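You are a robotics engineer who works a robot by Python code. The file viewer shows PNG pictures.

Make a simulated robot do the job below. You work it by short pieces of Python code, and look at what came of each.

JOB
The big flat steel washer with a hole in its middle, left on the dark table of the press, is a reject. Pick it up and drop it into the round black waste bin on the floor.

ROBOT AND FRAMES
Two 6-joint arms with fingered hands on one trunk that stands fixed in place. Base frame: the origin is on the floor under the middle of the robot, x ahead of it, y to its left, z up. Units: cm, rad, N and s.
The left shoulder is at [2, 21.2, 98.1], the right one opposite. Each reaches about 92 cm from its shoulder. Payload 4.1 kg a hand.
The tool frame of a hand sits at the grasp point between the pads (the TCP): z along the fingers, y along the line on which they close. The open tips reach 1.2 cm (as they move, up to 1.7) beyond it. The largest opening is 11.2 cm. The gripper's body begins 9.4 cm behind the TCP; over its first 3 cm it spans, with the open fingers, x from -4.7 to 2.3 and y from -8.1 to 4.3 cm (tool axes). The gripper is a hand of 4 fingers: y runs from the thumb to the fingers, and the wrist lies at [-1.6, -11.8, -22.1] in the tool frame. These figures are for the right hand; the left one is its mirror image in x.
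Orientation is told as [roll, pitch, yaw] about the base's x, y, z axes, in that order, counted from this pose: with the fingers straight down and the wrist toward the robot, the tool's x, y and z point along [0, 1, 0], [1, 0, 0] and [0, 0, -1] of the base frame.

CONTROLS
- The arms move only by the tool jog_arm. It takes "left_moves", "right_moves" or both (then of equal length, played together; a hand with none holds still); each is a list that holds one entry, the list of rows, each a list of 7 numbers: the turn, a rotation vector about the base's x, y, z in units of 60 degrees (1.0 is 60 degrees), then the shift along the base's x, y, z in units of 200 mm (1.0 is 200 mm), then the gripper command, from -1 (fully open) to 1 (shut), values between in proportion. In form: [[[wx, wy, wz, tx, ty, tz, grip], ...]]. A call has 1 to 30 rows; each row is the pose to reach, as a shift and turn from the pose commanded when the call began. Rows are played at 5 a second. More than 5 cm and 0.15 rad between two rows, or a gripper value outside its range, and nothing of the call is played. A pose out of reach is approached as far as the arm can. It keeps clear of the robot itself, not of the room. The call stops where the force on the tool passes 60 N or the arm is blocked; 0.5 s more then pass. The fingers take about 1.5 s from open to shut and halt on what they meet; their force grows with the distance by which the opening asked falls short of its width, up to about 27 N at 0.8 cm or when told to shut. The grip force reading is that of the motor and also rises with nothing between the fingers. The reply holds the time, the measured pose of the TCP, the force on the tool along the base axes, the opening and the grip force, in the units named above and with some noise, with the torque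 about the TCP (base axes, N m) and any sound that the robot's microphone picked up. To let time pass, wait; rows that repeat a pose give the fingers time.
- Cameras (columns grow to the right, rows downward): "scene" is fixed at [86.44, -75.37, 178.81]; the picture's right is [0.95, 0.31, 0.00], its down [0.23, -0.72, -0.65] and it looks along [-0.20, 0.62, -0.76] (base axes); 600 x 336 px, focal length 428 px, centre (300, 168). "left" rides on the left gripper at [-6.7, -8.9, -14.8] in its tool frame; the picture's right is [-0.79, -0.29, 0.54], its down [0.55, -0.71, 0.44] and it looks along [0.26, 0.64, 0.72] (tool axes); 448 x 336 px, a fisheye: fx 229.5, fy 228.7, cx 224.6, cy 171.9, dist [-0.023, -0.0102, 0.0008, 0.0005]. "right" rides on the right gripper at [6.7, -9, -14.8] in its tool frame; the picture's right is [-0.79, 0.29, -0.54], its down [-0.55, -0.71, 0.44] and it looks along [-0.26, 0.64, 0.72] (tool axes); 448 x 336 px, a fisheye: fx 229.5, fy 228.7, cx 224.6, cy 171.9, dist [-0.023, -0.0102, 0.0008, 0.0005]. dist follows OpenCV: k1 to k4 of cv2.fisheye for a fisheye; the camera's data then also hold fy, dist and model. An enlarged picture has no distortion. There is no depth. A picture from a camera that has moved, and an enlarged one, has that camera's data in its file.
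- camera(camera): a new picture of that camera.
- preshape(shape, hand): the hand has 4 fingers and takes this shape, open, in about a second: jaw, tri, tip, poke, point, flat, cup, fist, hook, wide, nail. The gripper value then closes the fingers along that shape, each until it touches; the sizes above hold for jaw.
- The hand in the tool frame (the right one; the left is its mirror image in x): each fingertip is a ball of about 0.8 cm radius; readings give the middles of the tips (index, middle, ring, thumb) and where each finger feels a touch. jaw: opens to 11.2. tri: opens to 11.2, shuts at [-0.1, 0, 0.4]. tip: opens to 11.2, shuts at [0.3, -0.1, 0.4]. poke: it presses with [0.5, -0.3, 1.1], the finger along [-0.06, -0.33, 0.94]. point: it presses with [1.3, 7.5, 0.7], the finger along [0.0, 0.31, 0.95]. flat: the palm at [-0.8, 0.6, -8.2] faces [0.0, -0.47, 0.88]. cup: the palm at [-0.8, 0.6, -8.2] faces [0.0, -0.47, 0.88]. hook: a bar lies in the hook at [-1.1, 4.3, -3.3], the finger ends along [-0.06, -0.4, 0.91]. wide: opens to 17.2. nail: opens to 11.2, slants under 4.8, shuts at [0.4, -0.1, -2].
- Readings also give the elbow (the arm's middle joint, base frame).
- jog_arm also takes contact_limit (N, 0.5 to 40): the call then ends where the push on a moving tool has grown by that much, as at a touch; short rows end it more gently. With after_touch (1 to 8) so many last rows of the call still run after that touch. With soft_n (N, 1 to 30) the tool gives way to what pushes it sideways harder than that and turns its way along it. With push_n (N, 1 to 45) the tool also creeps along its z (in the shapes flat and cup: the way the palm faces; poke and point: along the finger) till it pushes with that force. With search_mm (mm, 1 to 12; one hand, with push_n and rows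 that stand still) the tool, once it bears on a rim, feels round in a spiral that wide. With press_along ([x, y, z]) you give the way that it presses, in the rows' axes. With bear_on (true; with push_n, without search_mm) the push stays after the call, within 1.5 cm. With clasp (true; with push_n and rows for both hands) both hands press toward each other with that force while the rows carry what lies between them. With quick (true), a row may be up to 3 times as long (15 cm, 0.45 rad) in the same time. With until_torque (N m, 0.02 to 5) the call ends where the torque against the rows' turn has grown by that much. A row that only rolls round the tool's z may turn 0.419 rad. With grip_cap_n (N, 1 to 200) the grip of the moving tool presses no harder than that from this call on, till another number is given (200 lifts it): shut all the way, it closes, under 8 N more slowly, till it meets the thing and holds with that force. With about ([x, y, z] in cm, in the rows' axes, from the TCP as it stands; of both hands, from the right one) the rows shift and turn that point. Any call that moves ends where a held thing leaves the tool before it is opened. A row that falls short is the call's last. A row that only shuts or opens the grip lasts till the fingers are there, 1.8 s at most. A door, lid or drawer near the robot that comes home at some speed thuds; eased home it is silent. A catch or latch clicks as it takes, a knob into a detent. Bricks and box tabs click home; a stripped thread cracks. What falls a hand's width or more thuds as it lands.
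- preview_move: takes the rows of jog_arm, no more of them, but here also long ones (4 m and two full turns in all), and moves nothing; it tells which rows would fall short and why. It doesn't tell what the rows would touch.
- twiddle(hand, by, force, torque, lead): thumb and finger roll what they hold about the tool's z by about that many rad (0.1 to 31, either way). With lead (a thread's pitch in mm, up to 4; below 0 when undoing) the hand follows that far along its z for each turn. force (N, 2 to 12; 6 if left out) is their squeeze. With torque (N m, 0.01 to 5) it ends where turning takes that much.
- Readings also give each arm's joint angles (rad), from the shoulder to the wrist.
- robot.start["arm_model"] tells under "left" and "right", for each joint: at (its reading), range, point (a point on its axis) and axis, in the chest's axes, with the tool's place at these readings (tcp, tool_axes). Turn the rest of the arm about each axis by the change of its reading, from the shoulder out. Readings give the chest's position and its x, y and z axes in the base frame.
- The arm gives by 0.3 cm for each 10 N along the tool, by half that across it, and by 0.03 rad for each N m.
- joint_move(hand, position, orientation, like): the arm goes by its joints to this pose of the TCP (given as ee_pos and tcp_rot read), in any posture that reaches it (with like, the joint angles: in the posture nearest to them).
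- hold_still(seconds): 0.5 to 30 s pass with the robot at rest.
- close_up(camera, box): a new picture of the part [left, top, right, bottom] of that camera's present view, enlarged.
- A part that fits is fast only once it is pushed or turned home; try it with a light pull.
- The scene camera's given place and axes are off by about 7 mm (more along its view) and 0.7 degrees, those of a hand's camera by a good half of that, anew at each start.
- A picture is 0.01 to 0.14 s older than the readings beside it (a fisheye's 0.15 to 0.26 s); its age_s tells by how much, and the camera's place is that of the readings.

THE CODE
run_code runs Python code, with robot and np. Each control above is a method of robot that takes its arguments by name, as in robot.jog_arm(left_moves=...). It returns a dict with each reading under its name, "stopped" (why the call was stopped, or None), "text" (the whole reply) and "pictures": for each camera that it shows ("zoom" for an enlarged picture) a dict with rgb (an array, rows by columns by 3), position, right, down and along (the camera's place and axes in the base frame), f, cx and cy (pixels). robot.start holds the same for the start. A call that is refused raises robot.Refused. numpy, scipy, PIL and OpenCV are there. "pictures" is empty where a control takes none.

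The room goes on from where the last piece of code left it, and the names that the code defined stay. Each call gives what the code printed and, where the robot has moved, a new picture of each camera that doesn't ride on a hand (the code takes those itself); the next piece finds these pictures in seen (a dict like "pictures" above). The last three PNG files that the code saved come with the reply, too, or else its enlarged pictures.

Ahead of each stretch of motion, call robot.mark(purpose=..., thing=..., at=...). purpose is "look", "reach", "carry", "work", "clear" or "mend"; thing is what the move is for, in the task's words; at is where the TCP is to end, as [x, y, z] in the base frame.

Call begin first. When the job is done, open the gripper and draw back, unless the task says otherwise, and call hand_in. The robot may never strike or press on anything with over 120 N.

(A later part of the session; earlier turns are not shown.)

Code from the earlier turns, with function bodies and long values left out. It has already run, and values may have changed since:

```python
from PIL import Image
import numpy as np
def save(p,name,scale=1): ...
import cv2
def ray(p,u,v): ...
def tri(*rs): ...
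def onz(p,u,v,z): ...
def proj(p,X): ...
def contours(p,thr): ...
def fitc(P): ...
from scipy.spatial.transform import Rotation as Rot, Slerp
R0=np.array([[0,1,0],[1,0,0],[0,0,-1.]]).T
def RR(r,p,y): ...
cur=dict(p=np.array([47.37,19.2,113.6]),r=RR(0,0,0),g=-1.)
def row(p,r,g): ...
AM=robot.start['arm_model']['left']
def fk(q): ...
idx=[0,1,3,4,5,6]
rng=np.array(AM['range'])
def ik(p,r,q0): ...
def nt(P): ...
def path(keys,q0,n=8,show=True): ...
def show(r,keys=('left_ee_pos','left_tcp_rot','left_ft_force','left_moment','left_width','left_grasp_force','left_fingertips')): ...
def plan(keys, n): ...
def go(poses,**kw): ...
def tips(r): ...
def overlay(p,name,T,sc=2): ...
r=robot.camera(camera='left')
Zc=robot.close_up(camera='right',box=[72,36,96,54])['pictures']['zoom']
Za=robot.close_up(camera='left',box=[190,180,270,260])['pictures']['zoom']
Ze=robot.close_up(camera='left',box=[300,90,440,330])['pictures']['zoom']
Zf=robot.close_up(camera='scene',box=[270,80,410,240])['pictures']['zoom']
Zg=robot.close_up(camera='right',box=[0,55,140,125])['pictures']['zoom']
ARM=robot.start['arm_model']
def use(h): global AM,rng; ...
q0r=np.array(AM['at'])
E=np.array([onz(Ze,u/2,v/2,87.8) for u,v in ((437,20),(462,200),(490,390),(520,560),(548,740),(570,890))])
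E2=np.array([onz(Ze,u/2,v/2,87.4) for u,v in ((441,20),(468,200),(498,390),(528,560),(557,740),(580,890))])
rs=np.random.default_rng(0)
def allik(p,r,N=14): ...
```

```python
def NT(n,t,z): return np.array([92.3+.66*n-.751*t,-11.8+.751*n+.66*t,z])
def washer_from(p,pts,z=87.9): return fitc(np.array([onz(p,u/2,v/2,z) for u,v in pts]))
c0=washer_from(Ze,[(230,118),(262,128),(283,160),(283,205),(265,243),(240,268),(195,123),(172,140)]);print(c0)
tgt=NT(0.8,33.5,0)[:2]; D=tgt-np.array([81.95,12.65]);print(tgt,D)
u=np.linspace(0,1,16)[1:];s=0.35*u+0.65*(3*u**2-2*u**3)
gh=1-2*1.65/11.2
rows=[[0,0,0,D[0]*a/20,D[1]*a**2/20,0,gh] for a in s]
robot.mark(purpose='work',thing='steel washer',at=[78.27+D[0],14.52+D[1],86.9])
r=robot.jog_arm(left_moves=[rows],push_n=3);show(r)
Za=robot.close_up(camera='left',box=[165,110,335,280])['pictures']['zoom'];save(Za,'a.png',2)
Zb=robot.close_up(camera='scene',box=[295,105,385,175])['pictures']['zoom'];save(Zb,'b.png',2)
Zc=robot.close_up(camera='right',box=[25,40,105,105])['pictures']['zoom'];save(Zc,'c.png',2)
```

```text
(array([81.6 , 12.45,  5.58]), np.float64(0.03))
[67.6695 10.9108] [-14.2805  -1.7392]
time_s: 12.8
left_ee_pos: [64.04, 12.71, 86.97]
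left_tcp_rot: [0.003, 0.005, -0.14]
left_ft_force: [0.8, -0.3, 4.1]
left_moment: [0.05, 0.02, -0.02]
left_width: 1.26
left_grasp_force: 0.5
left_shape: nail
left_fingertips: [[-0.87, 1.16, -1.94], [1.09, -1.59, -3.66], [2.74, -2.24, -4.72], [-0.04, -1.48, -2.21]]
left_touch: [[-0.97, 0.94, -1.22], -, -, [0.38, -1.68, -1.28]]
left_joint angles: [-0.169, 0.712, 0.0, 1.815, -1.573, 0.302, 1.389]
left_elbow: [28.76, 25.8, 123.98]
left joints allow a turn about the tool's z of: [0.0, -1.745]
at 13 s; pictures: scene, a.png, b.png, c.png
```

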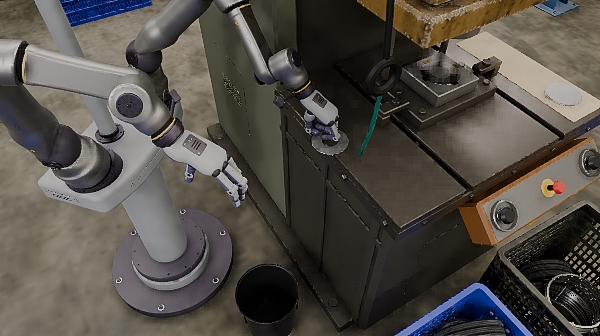

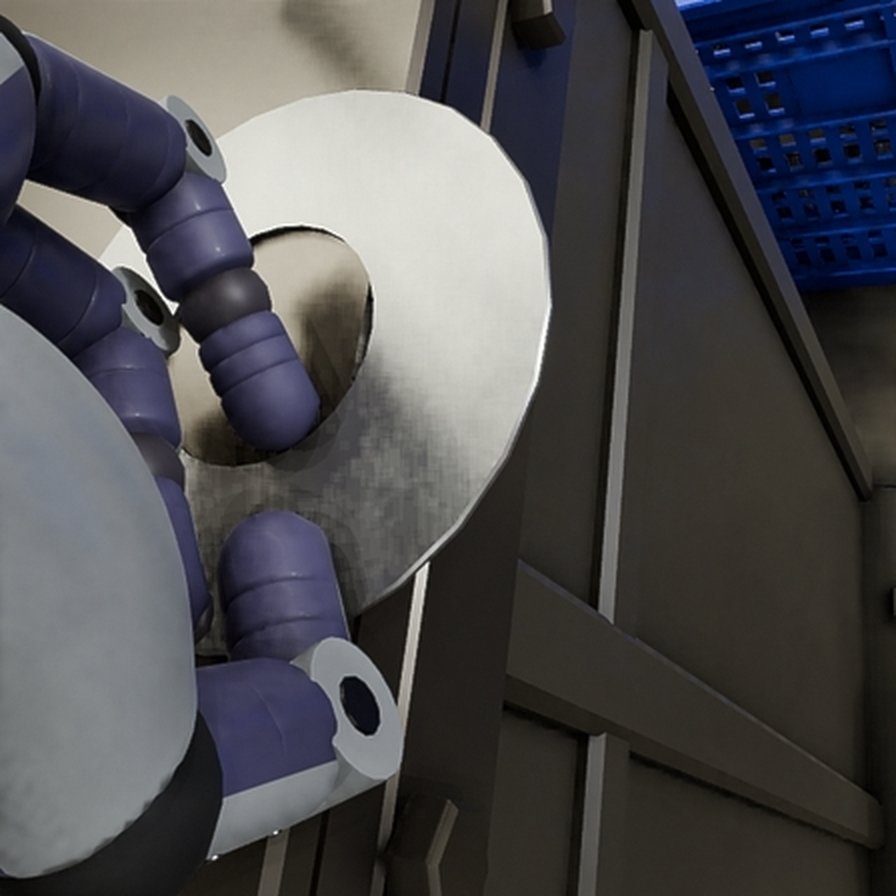

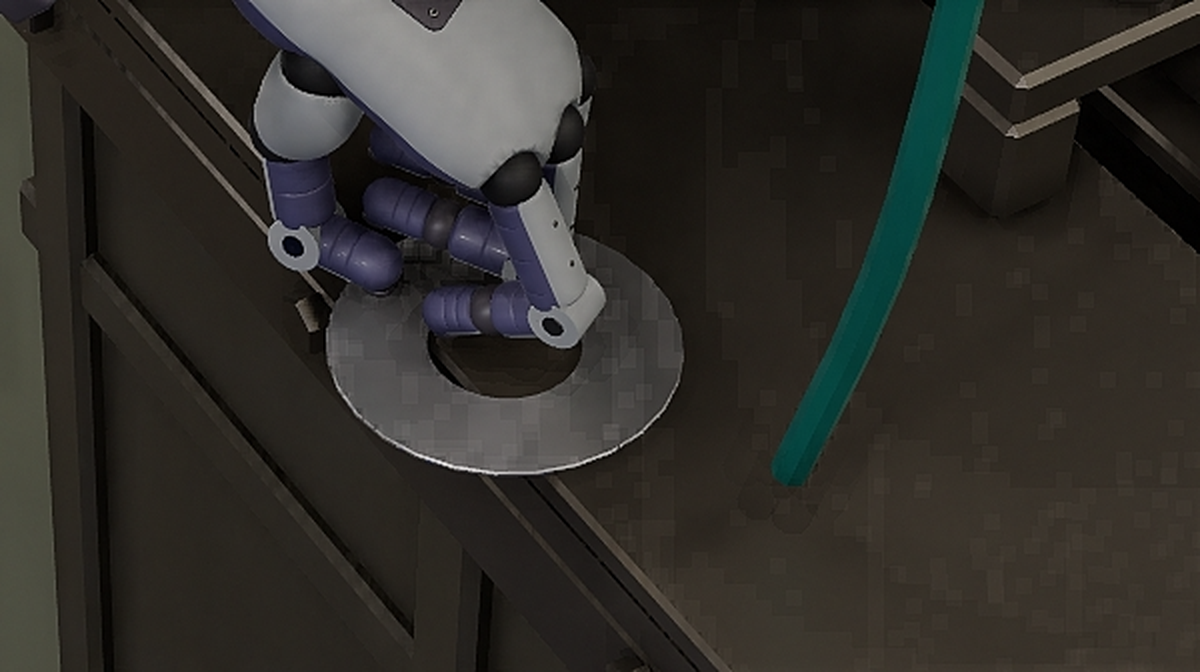

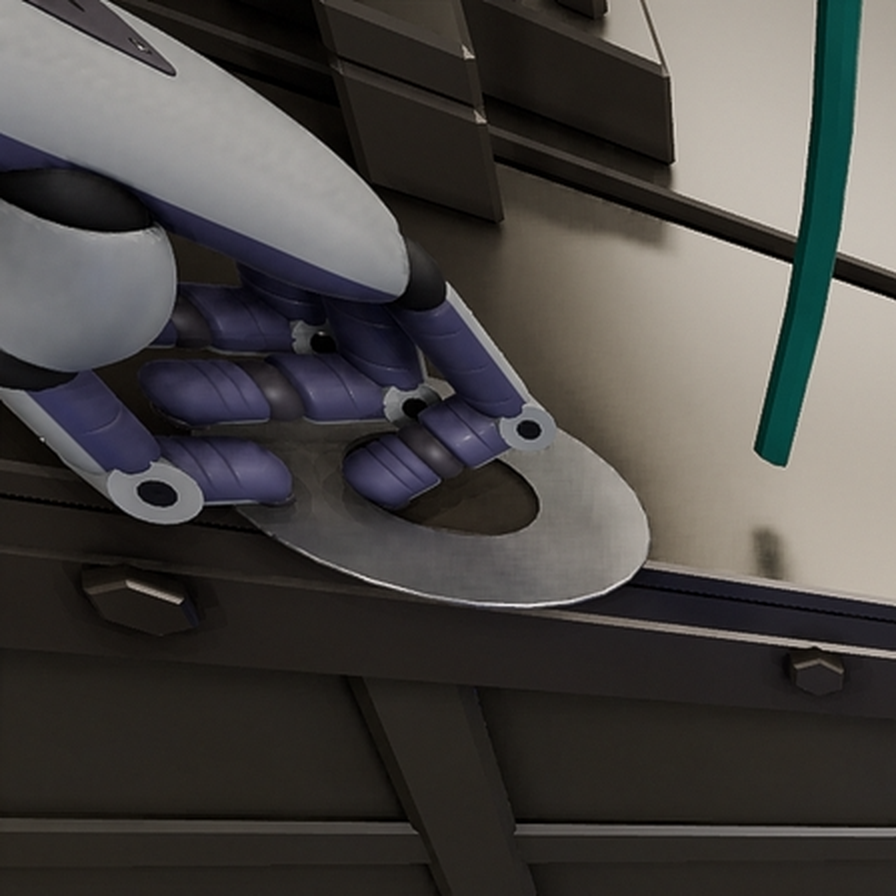

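```python
cur.update(p=np.array([64.04,12.71,86.9]),r=RR(0,0.3,-8),g=gh)
robot.mark(purpose='clear',thing='steel washer',at=[55,16,106])
P=plan([([64.04,12.71,89.5],[0,0.3,-8],gh),([61,14,98],[0,0,-6],0.0),([55,16,106],[0,0,-3],-1)],11)
pv=robot.preview_move(left_moves=[[row(*x) for x in P]])['text'];print(pv)
r=go(P)
Lc=robot.camera(camera='left')['pictures']['left'];save(Lc,'l.png',2)
uv=proj(Lc,[67.5,11,88])[0];print(uv)
Za=robot.close_up(camera='left',box=[int(uv[0]-45),int(uv[1]-45),int(uv[0]+45),int(uv[1]+45)])['pictures']['zoom'];save(Za,'a.png',2)
Zb=robot.close_up(camera='scene',box=[295,105,385,175])['pictures']['zoom'];save(Zb,'b.png',2)
use('right')
for pit,yaw in ((-85,45),(-88,45),(-85,40)):
    pg=NT(-10,33.5,88.2)
    q,e=ik(pg,RR(0,pit,yaw),[-0.22,1.32,0,1.69,-0.63,-1.68,-0.17]);print(pit,yaw,q.round(2),e)
    if pit==-85 and yaw==45:
        qp=q
        for a in np.linspace(0,1,9):
            Pp,Rm,pts=fk(q0r*(1-a)+q*a);print(Pp.round(1),nt(Pp)[0],Rot.from_matrix(Rm@R0.T).as_euler('xyz',degrees=True).round(0))
    K=[(pg,RR(0,pit,yaw)),(NT(-3.8,33.5,88.2),RR(0,pit,yaw)),(NT(-12,33.5,89),RR(0,pit+3,yaw-3)),([53,-8,70],RR(0,-60,25)),([51,-12,50],RR(0,-40,10)),([51,-12,36],RR(0,-25,10))]
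    path(K,q)
```

```text
every row is in reach
left fingertips at the last pose, as now bent (base frame): [[56.2, 15.2, 107.8], [53.4, 17.2, 109.6], [53.0, 18.9, 110.6], [53.5, 16.1, 108.1]]
time_s: 15.5
left_ee_pos: [54.81, 16.07, 105.98]
left_tcp_rot: [-0.005, 0.001, -0.056]
left_ft_force: [-0.3, 0.1, 0.1]
left_moment: [-0.03, 0.0, -0.03]
left_width: 10.24
left_grasp_force: 0.0
left_shape: nail
left_fingertips: [[-1.09, 5.9, 0.5], [1.06, -1.62, -3.47], [2.66, -2.13, -4.58], [-0.13, -5.84, 0.34]]
left_joint angles: [-0.403, 0.302, 0.0, 1.798, -0.815, 0.674, 0.791]
left_elbow: [15.16, 27.49, 132.32]
left joints allow a turn about the tool's z of: [1.745, -1.92]
[280.50422931 172.18018141]
-85 45 [-0.08  1.27  0.    1.93 -0.82 -1.91 -0.3 ] 1.0686394674997503e-11
[ 51.  -26.3 106.4] [-38.1  21.4 106.4] [ 0. -0.  0.]
[ 56.9 -20.3 103. ] [-29.8  20.9 103. ] [ 2. -8. 13.]
[ 61.2 -14.2  99.7] [-22.3  21.8  99.7] [  3. -16.  24.]
[63.8 -8.3 96.7] [-16.2  23.7  96.7] [  3. -26.  34.]
[65.1 -3.2 94.2] [-11.5  26.1  94.2] [  2. -37.  42.]
[65.1  0.8 92.3] [-8.5 28.7 92.3] [  0. -49.  49.]
[64.2  3.2 90.8] [-7.3 31.  90.8] [ -2. -61.  53.]
[62.6  3.9 89.5] [-7.8 32.6 89.5] [ -5. -73.  54.]
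[60.5  2.8 88.2] [-10.   33.5  88.2] [ -0. -85.  45.]
[64.6  7.5 88.2] err 0.0 q [-0.18  1.34  0.    1.7  -0.7  -1.79 -0.19] elbow [ 38. -17. 105.] wrist [ 49. -10.  78.] nt [[-39.2, 37.2, 104.9], [-26.9, 33.3, 78.4]]
[59.2  1.3 89. ] err 0.0 q [-0.09  1.19  0.    2.07 -0.77 -1.91 -0.35] elbow [ 38. -22. 109.] wrist [ 43. -16.  80.] nt [[-43.4, 34.3, 108.9], [-35.6, 34.6, 80.4]]
[53 -8 70] err 0.0 q [ 0.11  1.42  0.    2.24 -0.62 -1.98 -0.61] elbow [ 39. -26.  99.] wrist [ 31. -20.  71.] nt [[-45.5, 30.8, 98.6], [-46.7, 40.6, 70.8]]
[ 51 -12  50] err 0.0 q [ 0.14  1.75  0.    1.86 -0.22 -1.76 -0.46] elbow [ 38. -22.  87.] wrist [ 28. -18.  59.] nt [[-44.1, 34.1, 86.6], [-46.6, 44.1, 59.4]]
[ 51 -12  36] err 0.0 q [ 0.2   1.95  0.    1.42 -0.16 -1.28 -0.44] elbow [ 35. -22.  80.] wrist [ 32. -17.  51.] nt [[-45.4, 37.0, 79.7], [-44.1, 42.1, 51.1]]
-88 45 [-0.08  1.3   0.    1.9  -0.84 -1.95 -0.3 ] 2.55852212406647e-10
[64.6  7.5 88.2] err 0.0 q [-0.18  1.38  0.    1.66 -0.71 -1.84 -0.19] elbow [ 39. -16. 104.] wrist [ 50. -10.  77.] nt [[-38.8, 37.3, 103.6], [-26.4, 33.3, 77.2]]
[59.2  1.3 89. ] err 0.0 q [-0.08  1.23  0.    2.03 -0.8  -1.96 -0.36] elbow [ 38. -22. 108.] wrist [ 43. -15.  79.] nt [[-43.0, 34.2, 107.6], [-35.1, 34.5, 79.2]]
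[53 -8 70] err 0.0 q [ 0.11  1.42  0.    2.24 -0.62 -1.98 -0.61] elbow [ 39. -26.  99.] wrist [ 31. -20.  71.] nt [[-45.5, 30.8, 98.6], [-46.7, 40.6, 70.8]]
[ 51 -12  50] err 0.0 q [ 0.14  1.75  0.    1.86 -0.22 -1.76 -0.46] elbow [ 38. -22.  87.] wrist [ 28. -18.  59.] nt [[-44.1, 34.1, 86.6], [-46.6, 44.1, 59.4]]
[ 51 -12  36] err 0.0 q [ 0.2   1.95  0.    1.42 -0.16 -1.28 -0.44] elbow [ 35. -22.  80.] wrist [ 32. -17.  51.] nt [[-45.4, 37.0, 79.7], [-44.1, 42.1, 51.1]]
-85 40 [-0.13  1.27  0.    1.96 -0.71 -1.96 -0.35] 1.608892783869045e-09
[64.6  7.5 88.2] err 0.0 q [-0.22  1.35  0.    1.73 -0.59 -1.83 -0.24] elbow [ 38. -15. 105.] wrist [48. -9. 78.] nt [[-38.2, 38.4, 105.3], [-26.9, 35.3, 78.4]]
[59.2  1.3 89. ] err 0.0 q [-0.14  1.21  0.    2.09 -0.65 -1.97 -0.39] elbow [ 38. -20. 109.] wrist [ 41. -14.  80.] nt [[-42.1, 35.7, 109.1], [-35.4, 36.6, 80.4]]
[53 -8 70] err 0.0 q [ 0.11  1.42  0.    2.24 -0.62 -1.98 -0.61] elbow [ 39. -26.  99.] wrist [ 31. -20.  71.] nt [[-45.5, 30.8, 98.6], [-46.7, 40.6, 70.8]]
[ 51 -12  50] err 0.0 q [ 0.14  1.75  0.    1.86 -0.22 -1.76 -0.46] elbow [ 38. -22.  87.] wrist [ 28. -18.  59.] nt [[-44.1, 34.1, 86.6], [-46.6, 44.1, 59.4]]
[ 51 -12  36] err 0.0 q [ 0.2   1.95  0.    1.42 -0.16 -1.28 -0.44] elbow [ 35. -22.  80.] wrist [ 32. -17.  51.] nt [[-45.4, 37.0, 79.7], [-44.1, 42.1, 51.1]]
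at 16 s; pictures: scene, l.png, a.png, b.png
```

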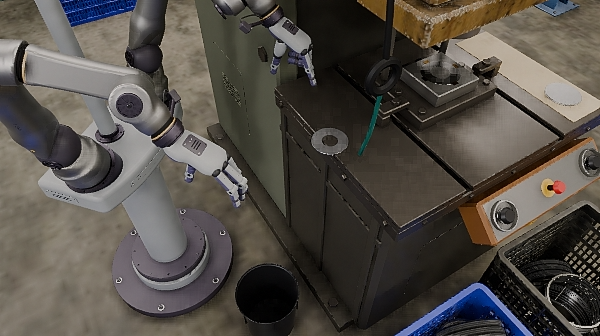

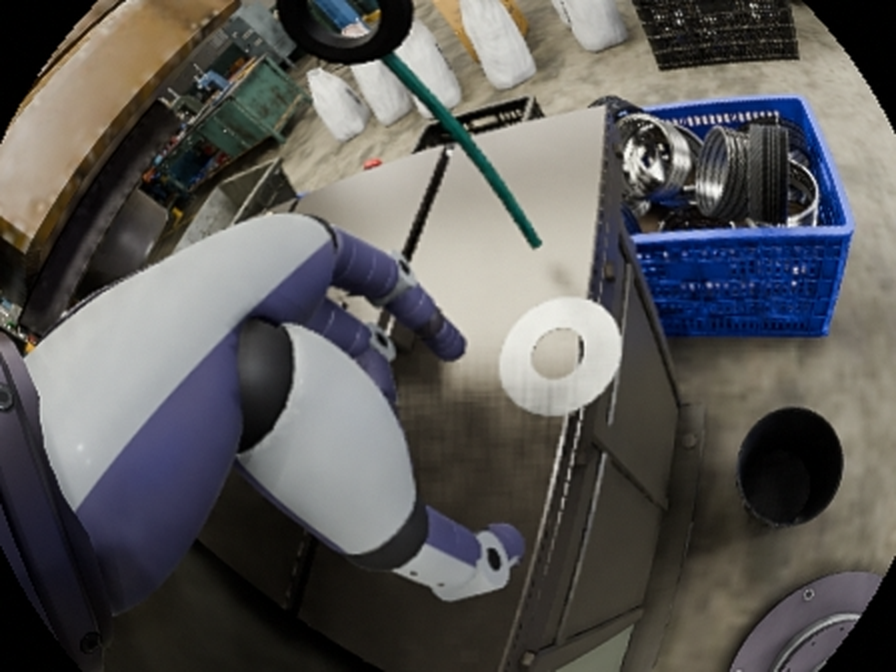

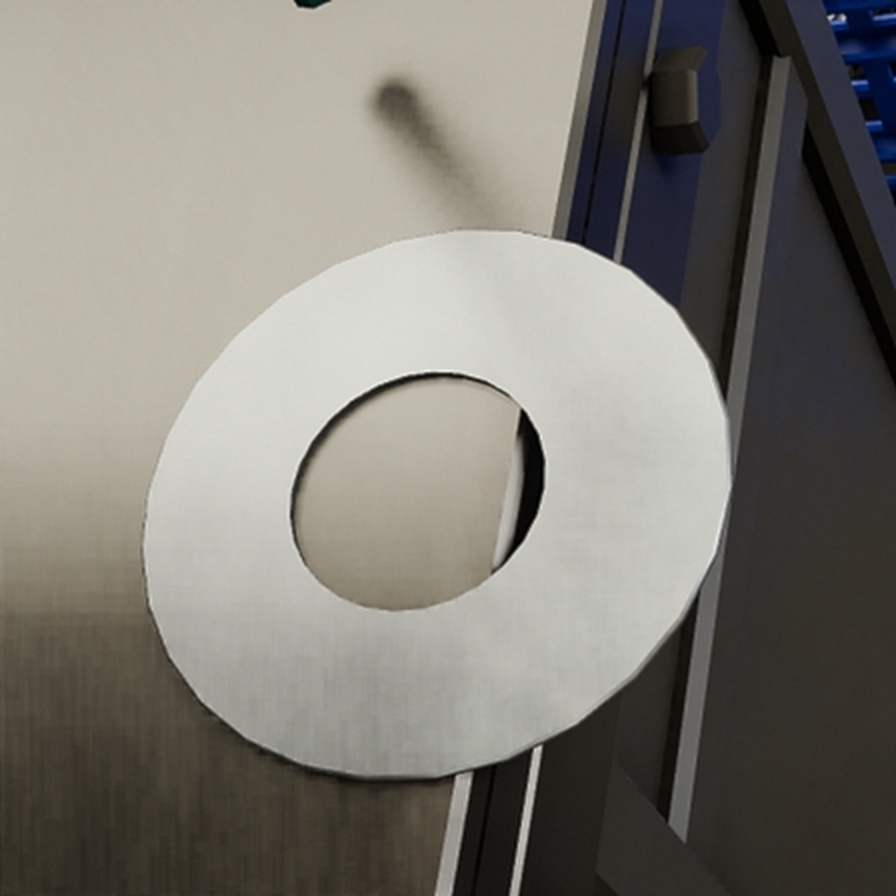

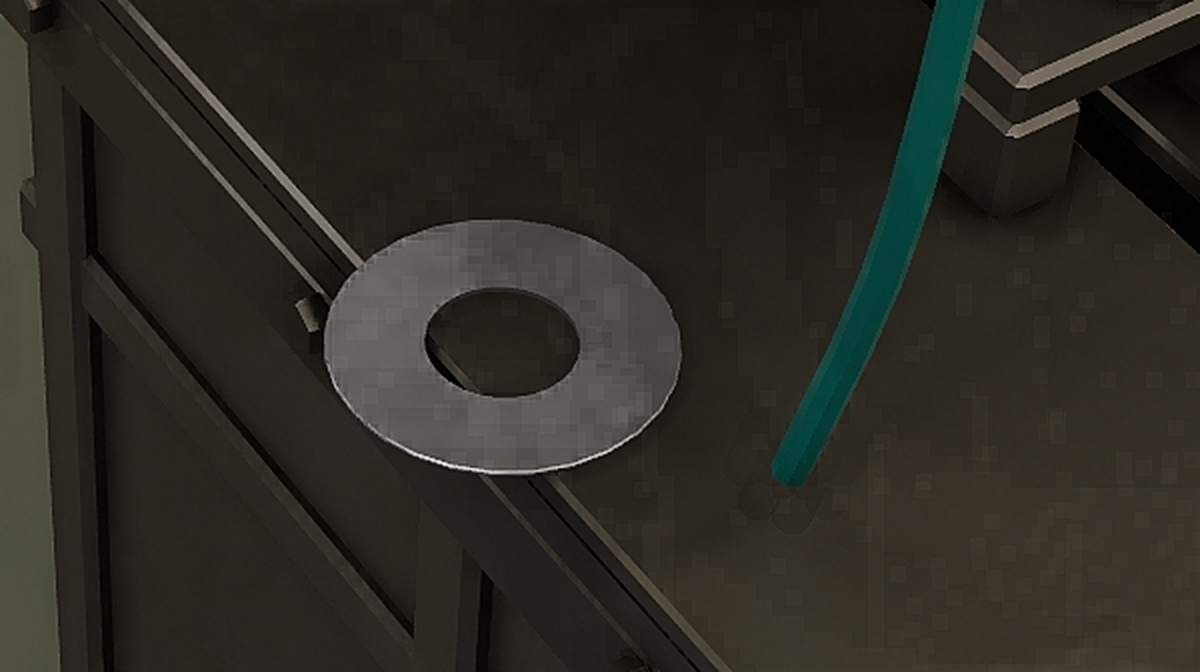

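```python
outer=[(490,229),(575,243),(675,305),(726,415),(727,520),(640,670),(500,765),(390,778),(255,745),(150,600),(143,530),(185,395),(280,295),(400,240)]
inner=[(440,372),(520,403),(545,465),(495,570),(400,610),(310,570),(291,510),(330,420)]
W=washer_from(Za,outer,88.1);Wi=washer_from(Za,inner,88.1);print(W,Wi,nt(np.r_[Wi[0][:2],88.1]))
print('edge',nt(np.array([onz(Za,u/2,v/2,88.0) for u,v in ((590,10),(553,225),(505,490),(455,780),(437,890))])).tolist())
Wn,Wt,_=nt(np.r_[Wi[0][:2],88.1])[0]
pg=NT(-10.5,Wt,88.3)
q,e=ik(pg,RR(0,-82,46),qp);print(pg,q.round(2),e)
robot.mark(purpose='reach',thing='steel washer',at=pg.round(1).tolist())
def show(r): print('\n'.join(l for l in r['text'].split('\n') if not l.startswith(('left_','left ','chest'))))
r=robot.preshape(shape='tri',hand='right');show(r)
r=robot.joint_move(hand='right',position=pg.tolist(),orientation=[0,np.radians(-82),np.radians(46)],like=q.tolist());show(r)
Rc=robot.camera(camera='right')['pictures']['right'];save(Rc,'r.png',2)
Lc=robot.camera(camera='left')['pictures']['left'];save(Lc,'l.png',2)
Zb=robot.close_up(camera='scene',box=[255,105,385,195])['pictures']['zoom'];save(Zb,'b.png',2)
```

```text
(array([66.79, 11.51,  5.52]), np.float64(0.027)) (array([66.82, 11.51,  2.4 ]), np.float64(0.008)) [[ 0.7 34.5 88.1]]
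edge [[-1.0, 24.1, 88.0], [-1.0, 29.0, 88.0], [-1.0, 34.5, 88.0], [-1.0, 39.9, 88.0], [-1.0, 41.8, 88.0]]
[59.4605  3.0845 88.3   ] [-0.09  1.22  0.    2.   -0.82 -1.87 -0.31] 8.551394361734752e-14
time_s: 16.5
right_ee_pos: [51.09, -26.31, 106.32]
right_tcp_rot: [0.001, -0.002, 0.001]
right_ft_force: [-0.5, -0.4, 0.0]
right_moment: [-0.01, 0.0, 0.02]
right_width: 11.14
right_grasp_force: 0.2
right_shape: tri
right_fingertips: [[1.23, 6.25, 0.5], [-1.11, 6.4, 0.46], [-2.74, -1.87, -3.98], [0.01, -6.31, 0.23]]
right_joint angles: [-0.232, 0.133, 0.0, 1.901, -0.745, 0.639, 0.618]
right_elbow: [10.34, -31.53, 132.89]
Traceback (most recent call last):
  File "code17", line 12, in <module>
    r=robot.joint_move(hand='right',position=pg.tolist(),orientation=[0,np.radians(-82),np.radians(46)],like=q.tolist());show(r)
Refused: it found no way there; nothing moved
at 16 s; pictures: scene
```

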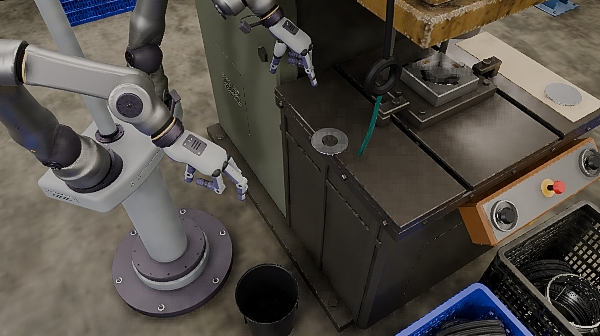

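```python
cur.update(p=np.array([51.06,-26.32,106.4]),r=RR(0,0,0),g=-1.)
def jpath(qa,qb,n,g0,g1):
    out=[]
    for u in np.linspace(0,1,n+1)[1:]:
        a=0.55*u+0.45*(3*u*u-2*u**3)
        Pp,Rm,_=fk(qa*(1-a)+qb*a);out.append((Pp,Rot.from_matrix(Rm@R0.T),g0+(g1-g0)*a))
    return out
for pit in (-82,-75,-68,-60):
    q,e=ik(pg,RR(0,pit,46),qp)
    P=jpath(q0r,q,24,-1,0)
    print(pit,q.round(2),robot.preview_move(right_moves=[[row(*x) for x in P]])['text'])
```

```text
-82 [-0.09  1.22  0.    2.   -0.82 -1.87 -0.31] right hand would fall short: row 21, 22, 23, 24 (row 21: joint 6 at its end (1 is at the shoulder); short by 0.8 cm and 0.07 rad; another posture of the arm reaches the last pose)
right fingertips at the last pose, as now bent (base frame): [[59.5, 4.8, 94.5], [61.1, 3.2, 94.6], [58.5, -1.8, 87.0], [59.0, 2.6, 81.9]]
-75 [-0.11  1.14  0.    2.07 -0.77 -1.74 -0.29] right hand would fall short: row 21, 22, 23, 24 (row 21: joint 6 at its end (1 is at the shoulder); short by 0.6 cm and 0.052 rad; another posture of the arm reaches the last pose)
right fingertips at the last pose, as now bent (base frame): [[60.0, 5.4, 94.3], [61.6, 3.8, 94.4], [58.4, -1.9, 87.5], [58.4, 2.0, 82.1]]
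-68 [-0.13  1.07  0.    2.11 -0.71 -1.6  -0.26] right hand would fall short: row 21, 22, 23, 24 (row 21: joint 6 at its end (1 is at the shoulder); short by 0.4 cm and 0.035 rad; another posture of the arm reaches the last pose)
right fingertips at the last pose, as now bent (base frame): [[60.5, 5.9, 94.0], [62.2, 4.3, 94.1], [58.3, -2.0, 88.0], [57.9, 1.5, 82.3]]
-60 [-0.16  0.98  0.    2.14 -0.64 -1.42 -0.23] every row is in reach
right fingertips at the last pose, as now bent (base frame): [[61.0, 6.4, 93.6], [62.7, 4.9, 93.6], [58.3, -2.0, 88.7], [57.3, 0.9, 82.7]]
at 16 s; pictures: scene
```

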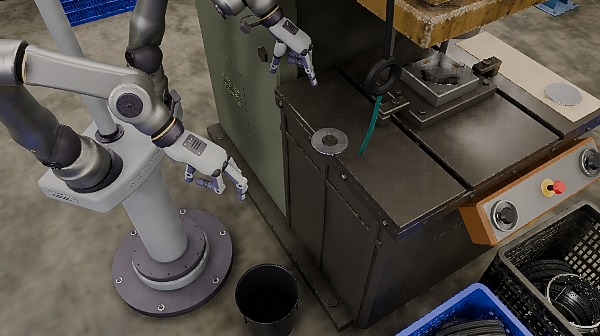

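```python
def jac(q):
    P0,Rm0,_=fk(q);J=[]
    for i in idx:
        d=np.array(q,float);d[i]+=1e-4;P1,Rm1,_=fk(d)
        J.append(np.r_[(P1-P0)/30,Rot.from_matrix(Rm1@Rm0.T).as_rotvec()]/1e-4)
    return np.array(J).T
q,e=ik(pg,RR(0,-82,46),qp)
for a in np.linspace(0,1,11):
    qq=q0r*(1-a)+q*a;J=jac(qq);print(round(a,1),qq[idx].round(2),round(np.linalg.det(J),3),np.linalg.svd(J)[1][-1].round(3))
print([x[idx].round(2).tolist() for x in allik(pg,RR(0,-82,46),20)])
print([x[idx].round(2).tolist() for x in allik(pg,RR(0,-60,46),20)])
```

```text
0.0 [-0.23  0.13  1.9  -0.74  0.64  0.62] 0.817 0.216
0.1 [-0.22  0.24  1.91 -0.75  0.39  0.53] 0.526 0.129
0.2 [-0.2   0.35  1.92 -0.76  0.14  0.43] 0.147 0.034
0.3 [-0.19  0.46  1.93 -0.77 -0.11  0.34] -0.281 0.062
0.4 [-0.17  0.57  1.94 -0.78 -0.36  0.25] -0.714 0.155
0.5 [-0.16  0.68  1.95 -0.78 -0.62  0.15] -1.105 0.24
0.6 [-0.15  0.79  1.96 -0.79 -0.87  0.06] -1.413 0.313
0.7 [-0.13  0.9   1.97 -0.8  -1.12 -0.03] -1.607 0.374
0.8 [-0.12  1.01  1.98 -0.81 -1.37 -0.13] -1.668 0.423
0.9 [-0.1   1.11  1.99 -0.82 -1.62 -0.22] -1.595 0.46
1.0 [-0.09  1.22  2.   -0.82 -1.87 -0.31] -1.402 0.481
[[-0.09, 1.22, 2.0, -0.82, -1.87, -0.31]]
[[-0.16, 0.98, 2.14, -0.64, -1.42, -0.23]]
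at 16 s; pictures: none, as the robot has not moved
```

```python
done=False
for n_,z_,pit in ((-13,89,-70),(-14,90,-60),(-17,92,-50),(-20,95,-35)):
    pg=NT(n_,Wt-1,z_);q,e=ik(pg,RR(0,pit,46),qp)
    robot.mark(purpose='reach',thing='steel washer',at=pg.round(1).tolist())
    try:
        r=robot.joint_move(hand='right',position=pg.tolist(),orientation=[0,float(np.radians(pit)),float(np.radians(46))],like=q.tolist())
        print(n_,pit,q.round(2));show(r);done=True
        cur.update(p=pg,r=RR(0,pit,46),g=-1.);break
    except robot.Refused as ex: print(n_,pit,q.round(2),ex)
Rc=robot.camera(camera='right')['pictures']['right'];save(Rc,'r.png',2)
Lc=robot.camera(camera='left')['pictures']['left'];save(Lc,'l.png',2)
```

```text
-13 -70 [-0.07  1.04  0.    2.16 -0.78 -1.65 -0.28] it found no way there; nothing moved
-14 -60 [-0.1   0.89  0.    2.23 -0.7  -1.43 -0.23]
time_s: 19.5
right_ee_pos: [57.91, -0.31, 89.94]
right_tcp_rot: [-0.001, -1.045, 0.801]
right_ft_force: [0.5, 0.2, 0.4]
right_moment: [-0.01, 0.0, 0.04]
right_width: 11.15
right_grasp_force: 0.1
right_shape: tri
right_fingertips: [[1.23, 6.25, 0.5], [-1.11, 6.4, 0.46], [-2.73, -2.26, -4.49], [0.01, -6.31, 0.23]]
right_joint angles: [-0.101, 0.892, 0.0, 2.234, -0.7, -1.429, -0.234]
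right_elbow: [33.22, -25.37, 118.43]
at 20 s; pictures: scene, r.png, l.png
```

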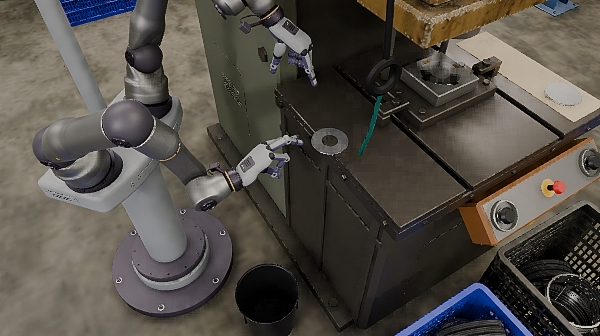

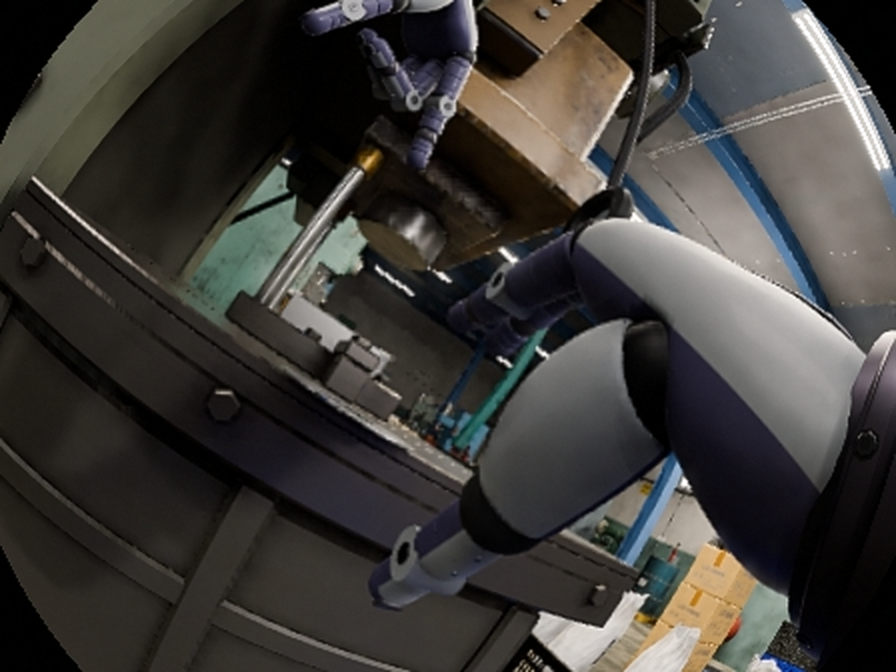

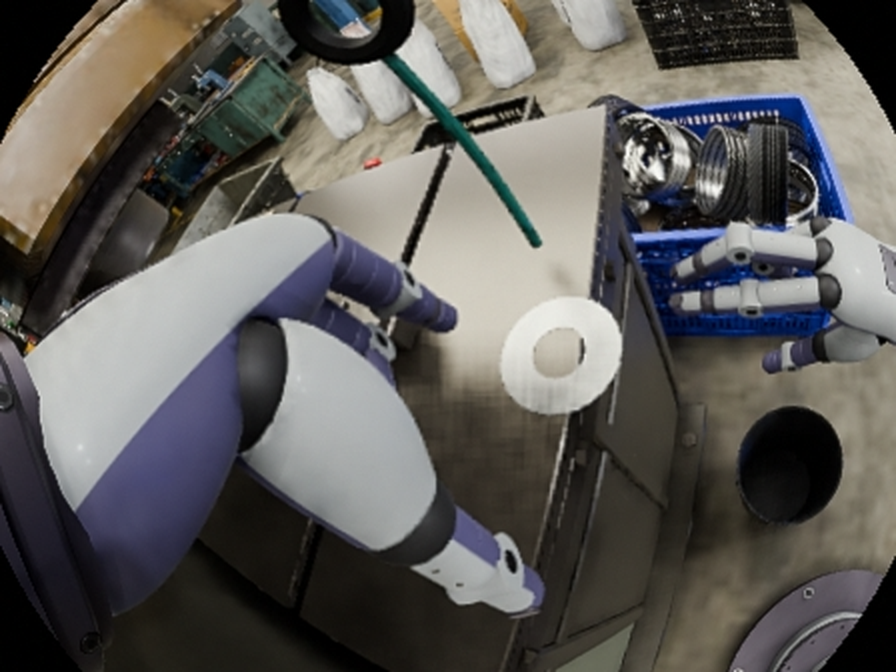

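```python
Zc=robot.close_up(camera='right',box=[170,190,250,260])['pictures']['zoom']
im=cv2.resize(np.asarray(Zc['rgb']).astype('uint8'),None,fx=2,fy=2,interpolation=cv2.INTER_CUBIC)
im=(255*(im/255.)**0.7).astype('uint8')
th=np.linspace(0,2*np.pi,36)
for z,col in ((88.0,(255,0,0)),):
    for uv in proj(Zc,np.c_[66.85+5.55*np.cos(th),11.5+5.55*np.sin(th),z+0*th]): cv2.circle(im,(int(uv[0]*2),int(uv[1]*2)),2,col,-1)
for uv in proj(Zc,[NT(-4.85,Wt,z) for z in (87,87.5,88,88.5,89)]): cv2.circle(im,(int(uv[0]*2),int(uv[1]*2)),2,(0,255,0),-1)
Image.fromarray(im).save('c.png')
gp=NT(-3.7,Wt,88.1);g3=1-2*3.5/11.2
P=plan([(NT(-8.5,Wt-0.3,88.4),[0,-76,46],-0.1),(gp,[0,-86,46],g3)],9)
print(robot.preview_move(right_moves=[[row(*x) for x in P]])['text'])
qq=np.array(r['right_joint angles'])
for p_,r_,g_ in P: qq,e=ik(p_,r_,qq);print(qq[idx].round(2),round(e,2))
```

```text
every row is in reach
right fingertips at the last pose, as now bent (base frame): [[63.7, 9.6, 94.4], [65.3, 8.0, 94.5], [62.7, 3.0, 86.2], [63.8, 8.0, 81.7]]
[-0.1   0.93  2.21 -0.71 -1.48 -0.24] 0.0
[-0.1   0.98  2.18 -0.72 -1.54 -0.25] 0.0
[-0.11  1.04  2.13 -0.73 -1.61 -0.26] 0.0
[-0.12  1.11  2.06 -0.74 -1.67 -0.26] 0.0
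[-0.13  1.17  1.99 -0.74 -1.72 -0.26] 0.0
[-0.15  1.23  1.91 -0.74 -1.77 -0.24] 0.0
[-0.16  1.29  1.82 -0.73 -1.79 -0.23] 0.0
[-0.18  1.33  1.75 -0.72 -1.81 -0.21] 0.0
[-0.19  1.36  1.7  -0.71 -1.82 -0.2 ] 0.0
at 20 s; pictures: scene, c.png
```

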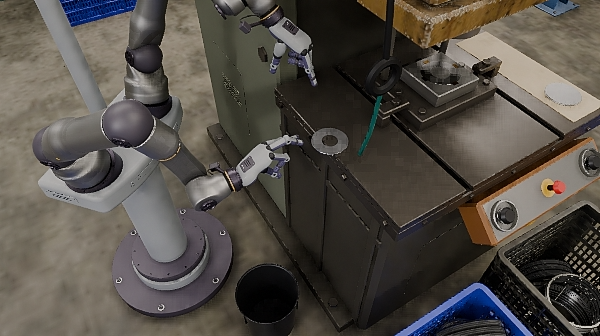

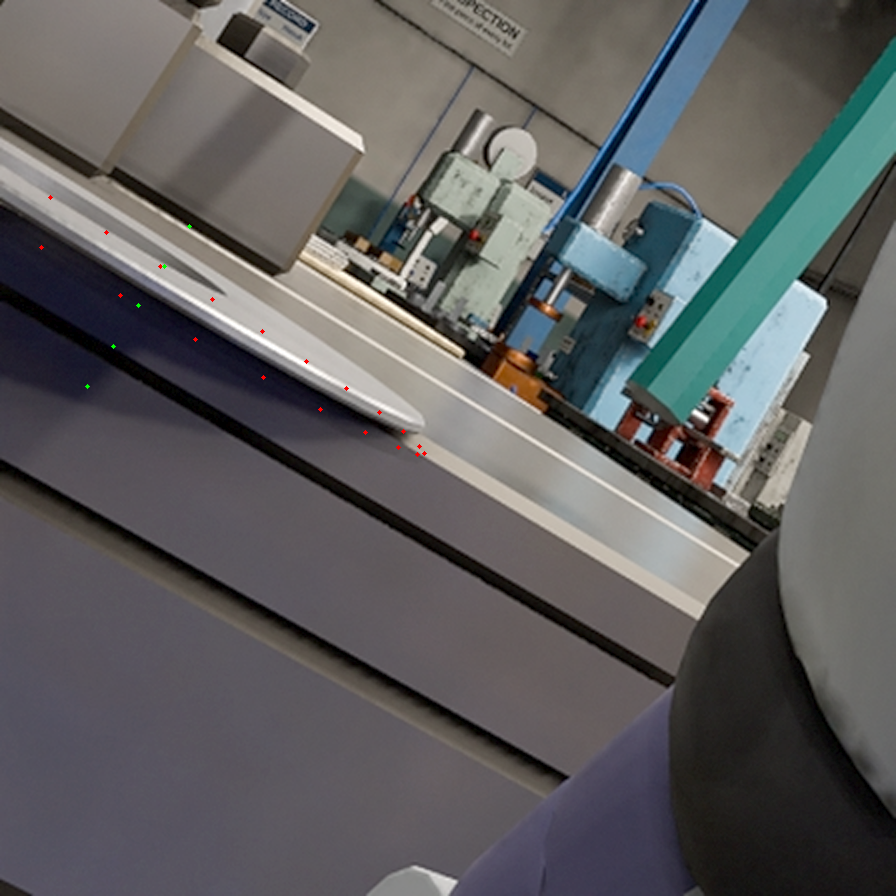

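```python
gp=NT(-3.7,Wt,88.3)
robot.mark(purpose='reach',thing='steel washer',at=gp.round(1).tolist())
def go(poses,**kw):
    r=robot.jog_arm(right_moves=[[row(*x) for x in poses]],**kw)
    if r['stopped'] is None: cur.update(p=np.array(poses[-1][0],float),r=poses[-1][1],g=poses[-1][2])
    else: cur.update(p=np.array(r['right_ee_pos']),r=Rot.from_euler('xyz',r['right_tcp_rot']),g=poses[-1][2])
    show(r);return r
P=plan([(NT(-8.5,Wt-0.3,88.6),[0,-76,46],-0.1),(gp,[0,-86,46],g3)],10)
r=go(P)
def views():
    global Za,Zb,Zc
    Za=robot.close_up(camera='left',box=[240,130,350,230])['pictures']['zoom'];save(Za,'a.png',2)
    Zb=robot.close_up(camera='scene',box=[280,115,360,175])['pictures']['zoom'];save(Zb,'b.png',2)
    Zc=robot.close_up(camera='right',box=[140,130,290,280])['pictures']['zoom'];save(Zc,'c.png',2)
views()
```

```text
time_s: 22.0
right_ee_pos: [63.93, 8.16, 88.33]
right_tcp_rot: [0.023, -1.504, 0.783]
right_ft_force: [-0.5, -0.4, -0.5]
right_moment: [0.04, -0.02, 0.02]
right_width: 3.48
right_grasp_force: 0.1
right_shape: tri
right_fingertips: [[0.8, 2.24, 0.37], [-1.1, 2.35, 0.47], [-2.7, -2.16, -4.64], [0.11, -2.46, 0.24]]
right_joint angles: [-0.188, 1.354, 0.0, 1.698, -0.71, -1.817, -0.19]
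right_elbow: [38.58, -16.01, 104.45]
right joints allow a turn about the tool's z of: [5.76, -2.793]
at 22 s; pictures: scene, a.png, b.png, c.png
```

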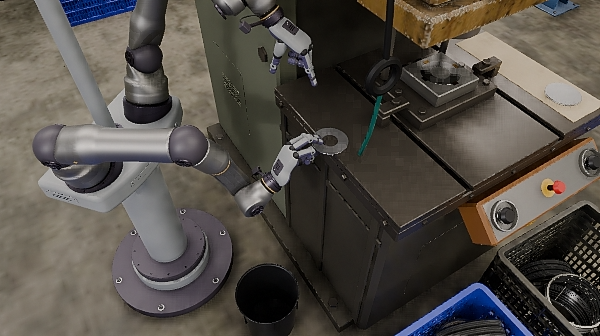

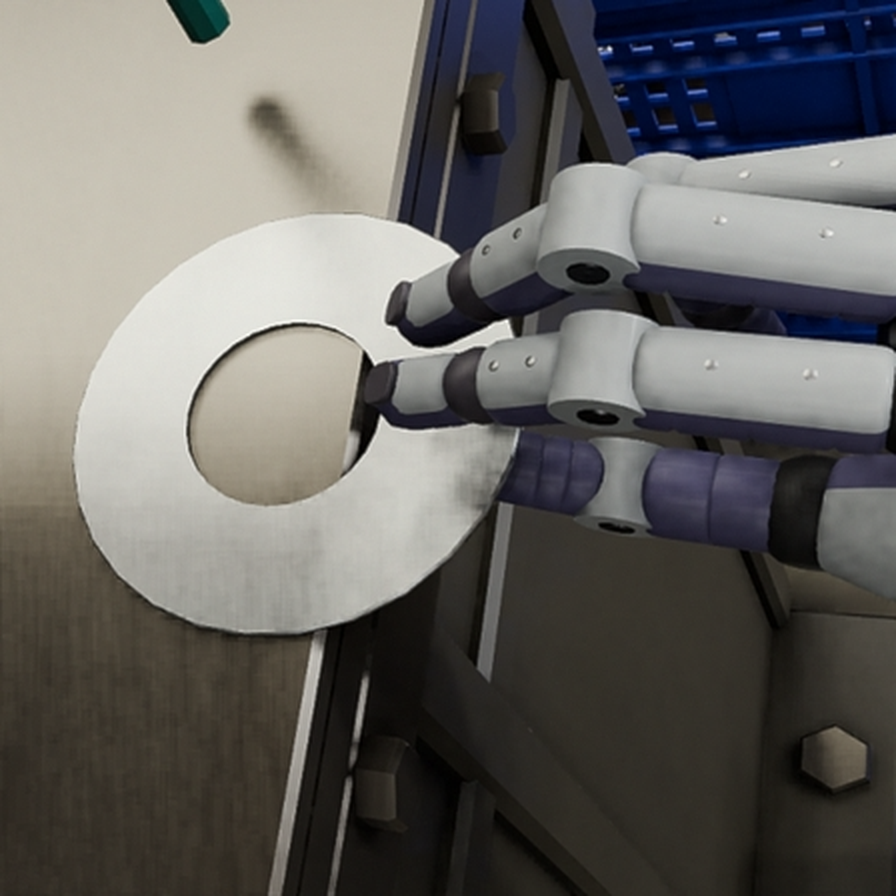

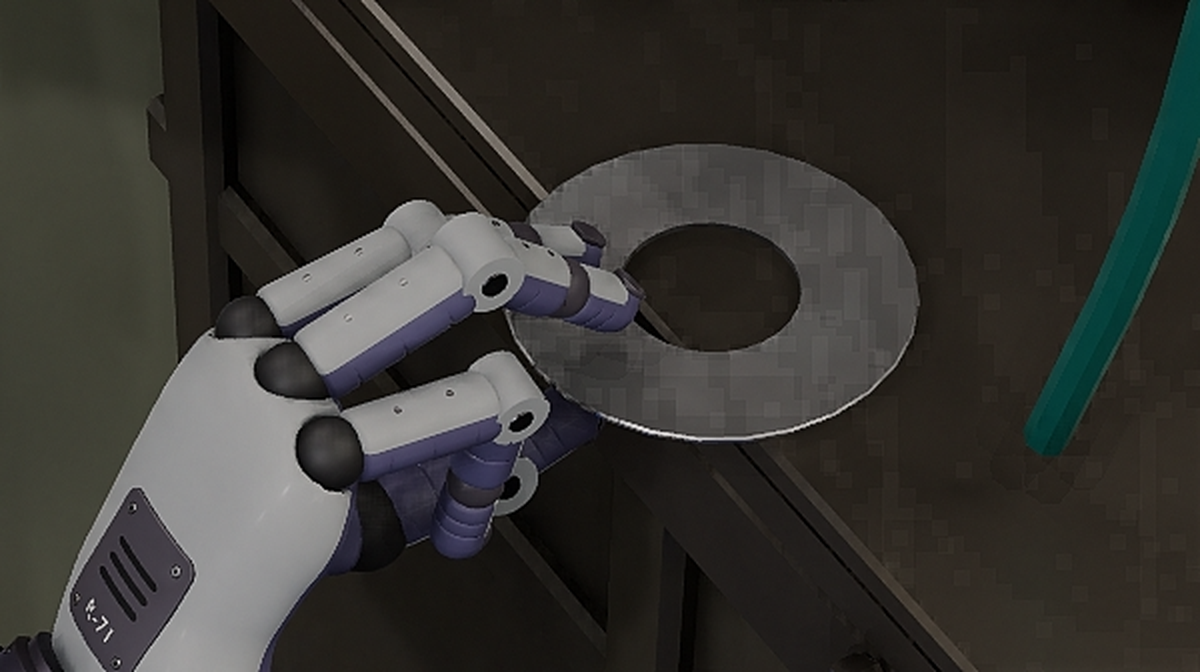

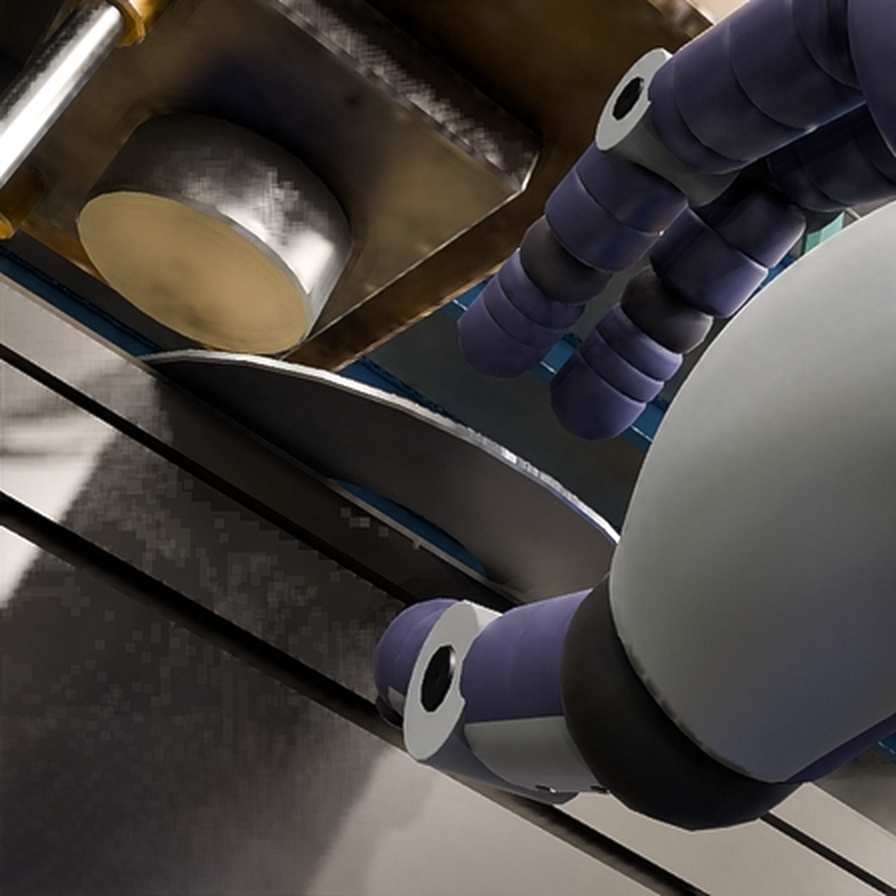

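```python
r=go([(cur['p'],cur['r'],1.0)],grip_cap_n=20)
views()
```

```text
time_s: 23.7
right_ee_pos: [63.92, 8.17, 88.34]
right_tcp_rot: [0.016, -1.504, 0.788]
right_ft_force: [0.7, 0.6, 0.2]
right_mean force: [0.09, 0.07, -0.03]
right_moment: [0.02, -0.02, -0.01]
right_width: 0.0
right_grasp_force: 20.0
right_shape: tri
right_fingertips: [[0.65, 0.41, 0.34], [-1.07, 0.35, 0.26], [-2.63, -2.13, -4.84], [0.04, -0.98, 0.32]]
right_touch: [[0.63, -0.08, 0.5], [-1.16, -0.07, 0.42], -, [0.04, -0.3, 0.22]]
right_joint angles: [-0.188, 1.354, 0.0, 1.698, -0.71, -1.817, -0.19]
right_elbow: [38.58, -16.01, 104.45]
right joints allow a turn about the tool's z of: [5.76, -2.793]
at 24 s; pictures: scene, a.png, b.png, c.png
```

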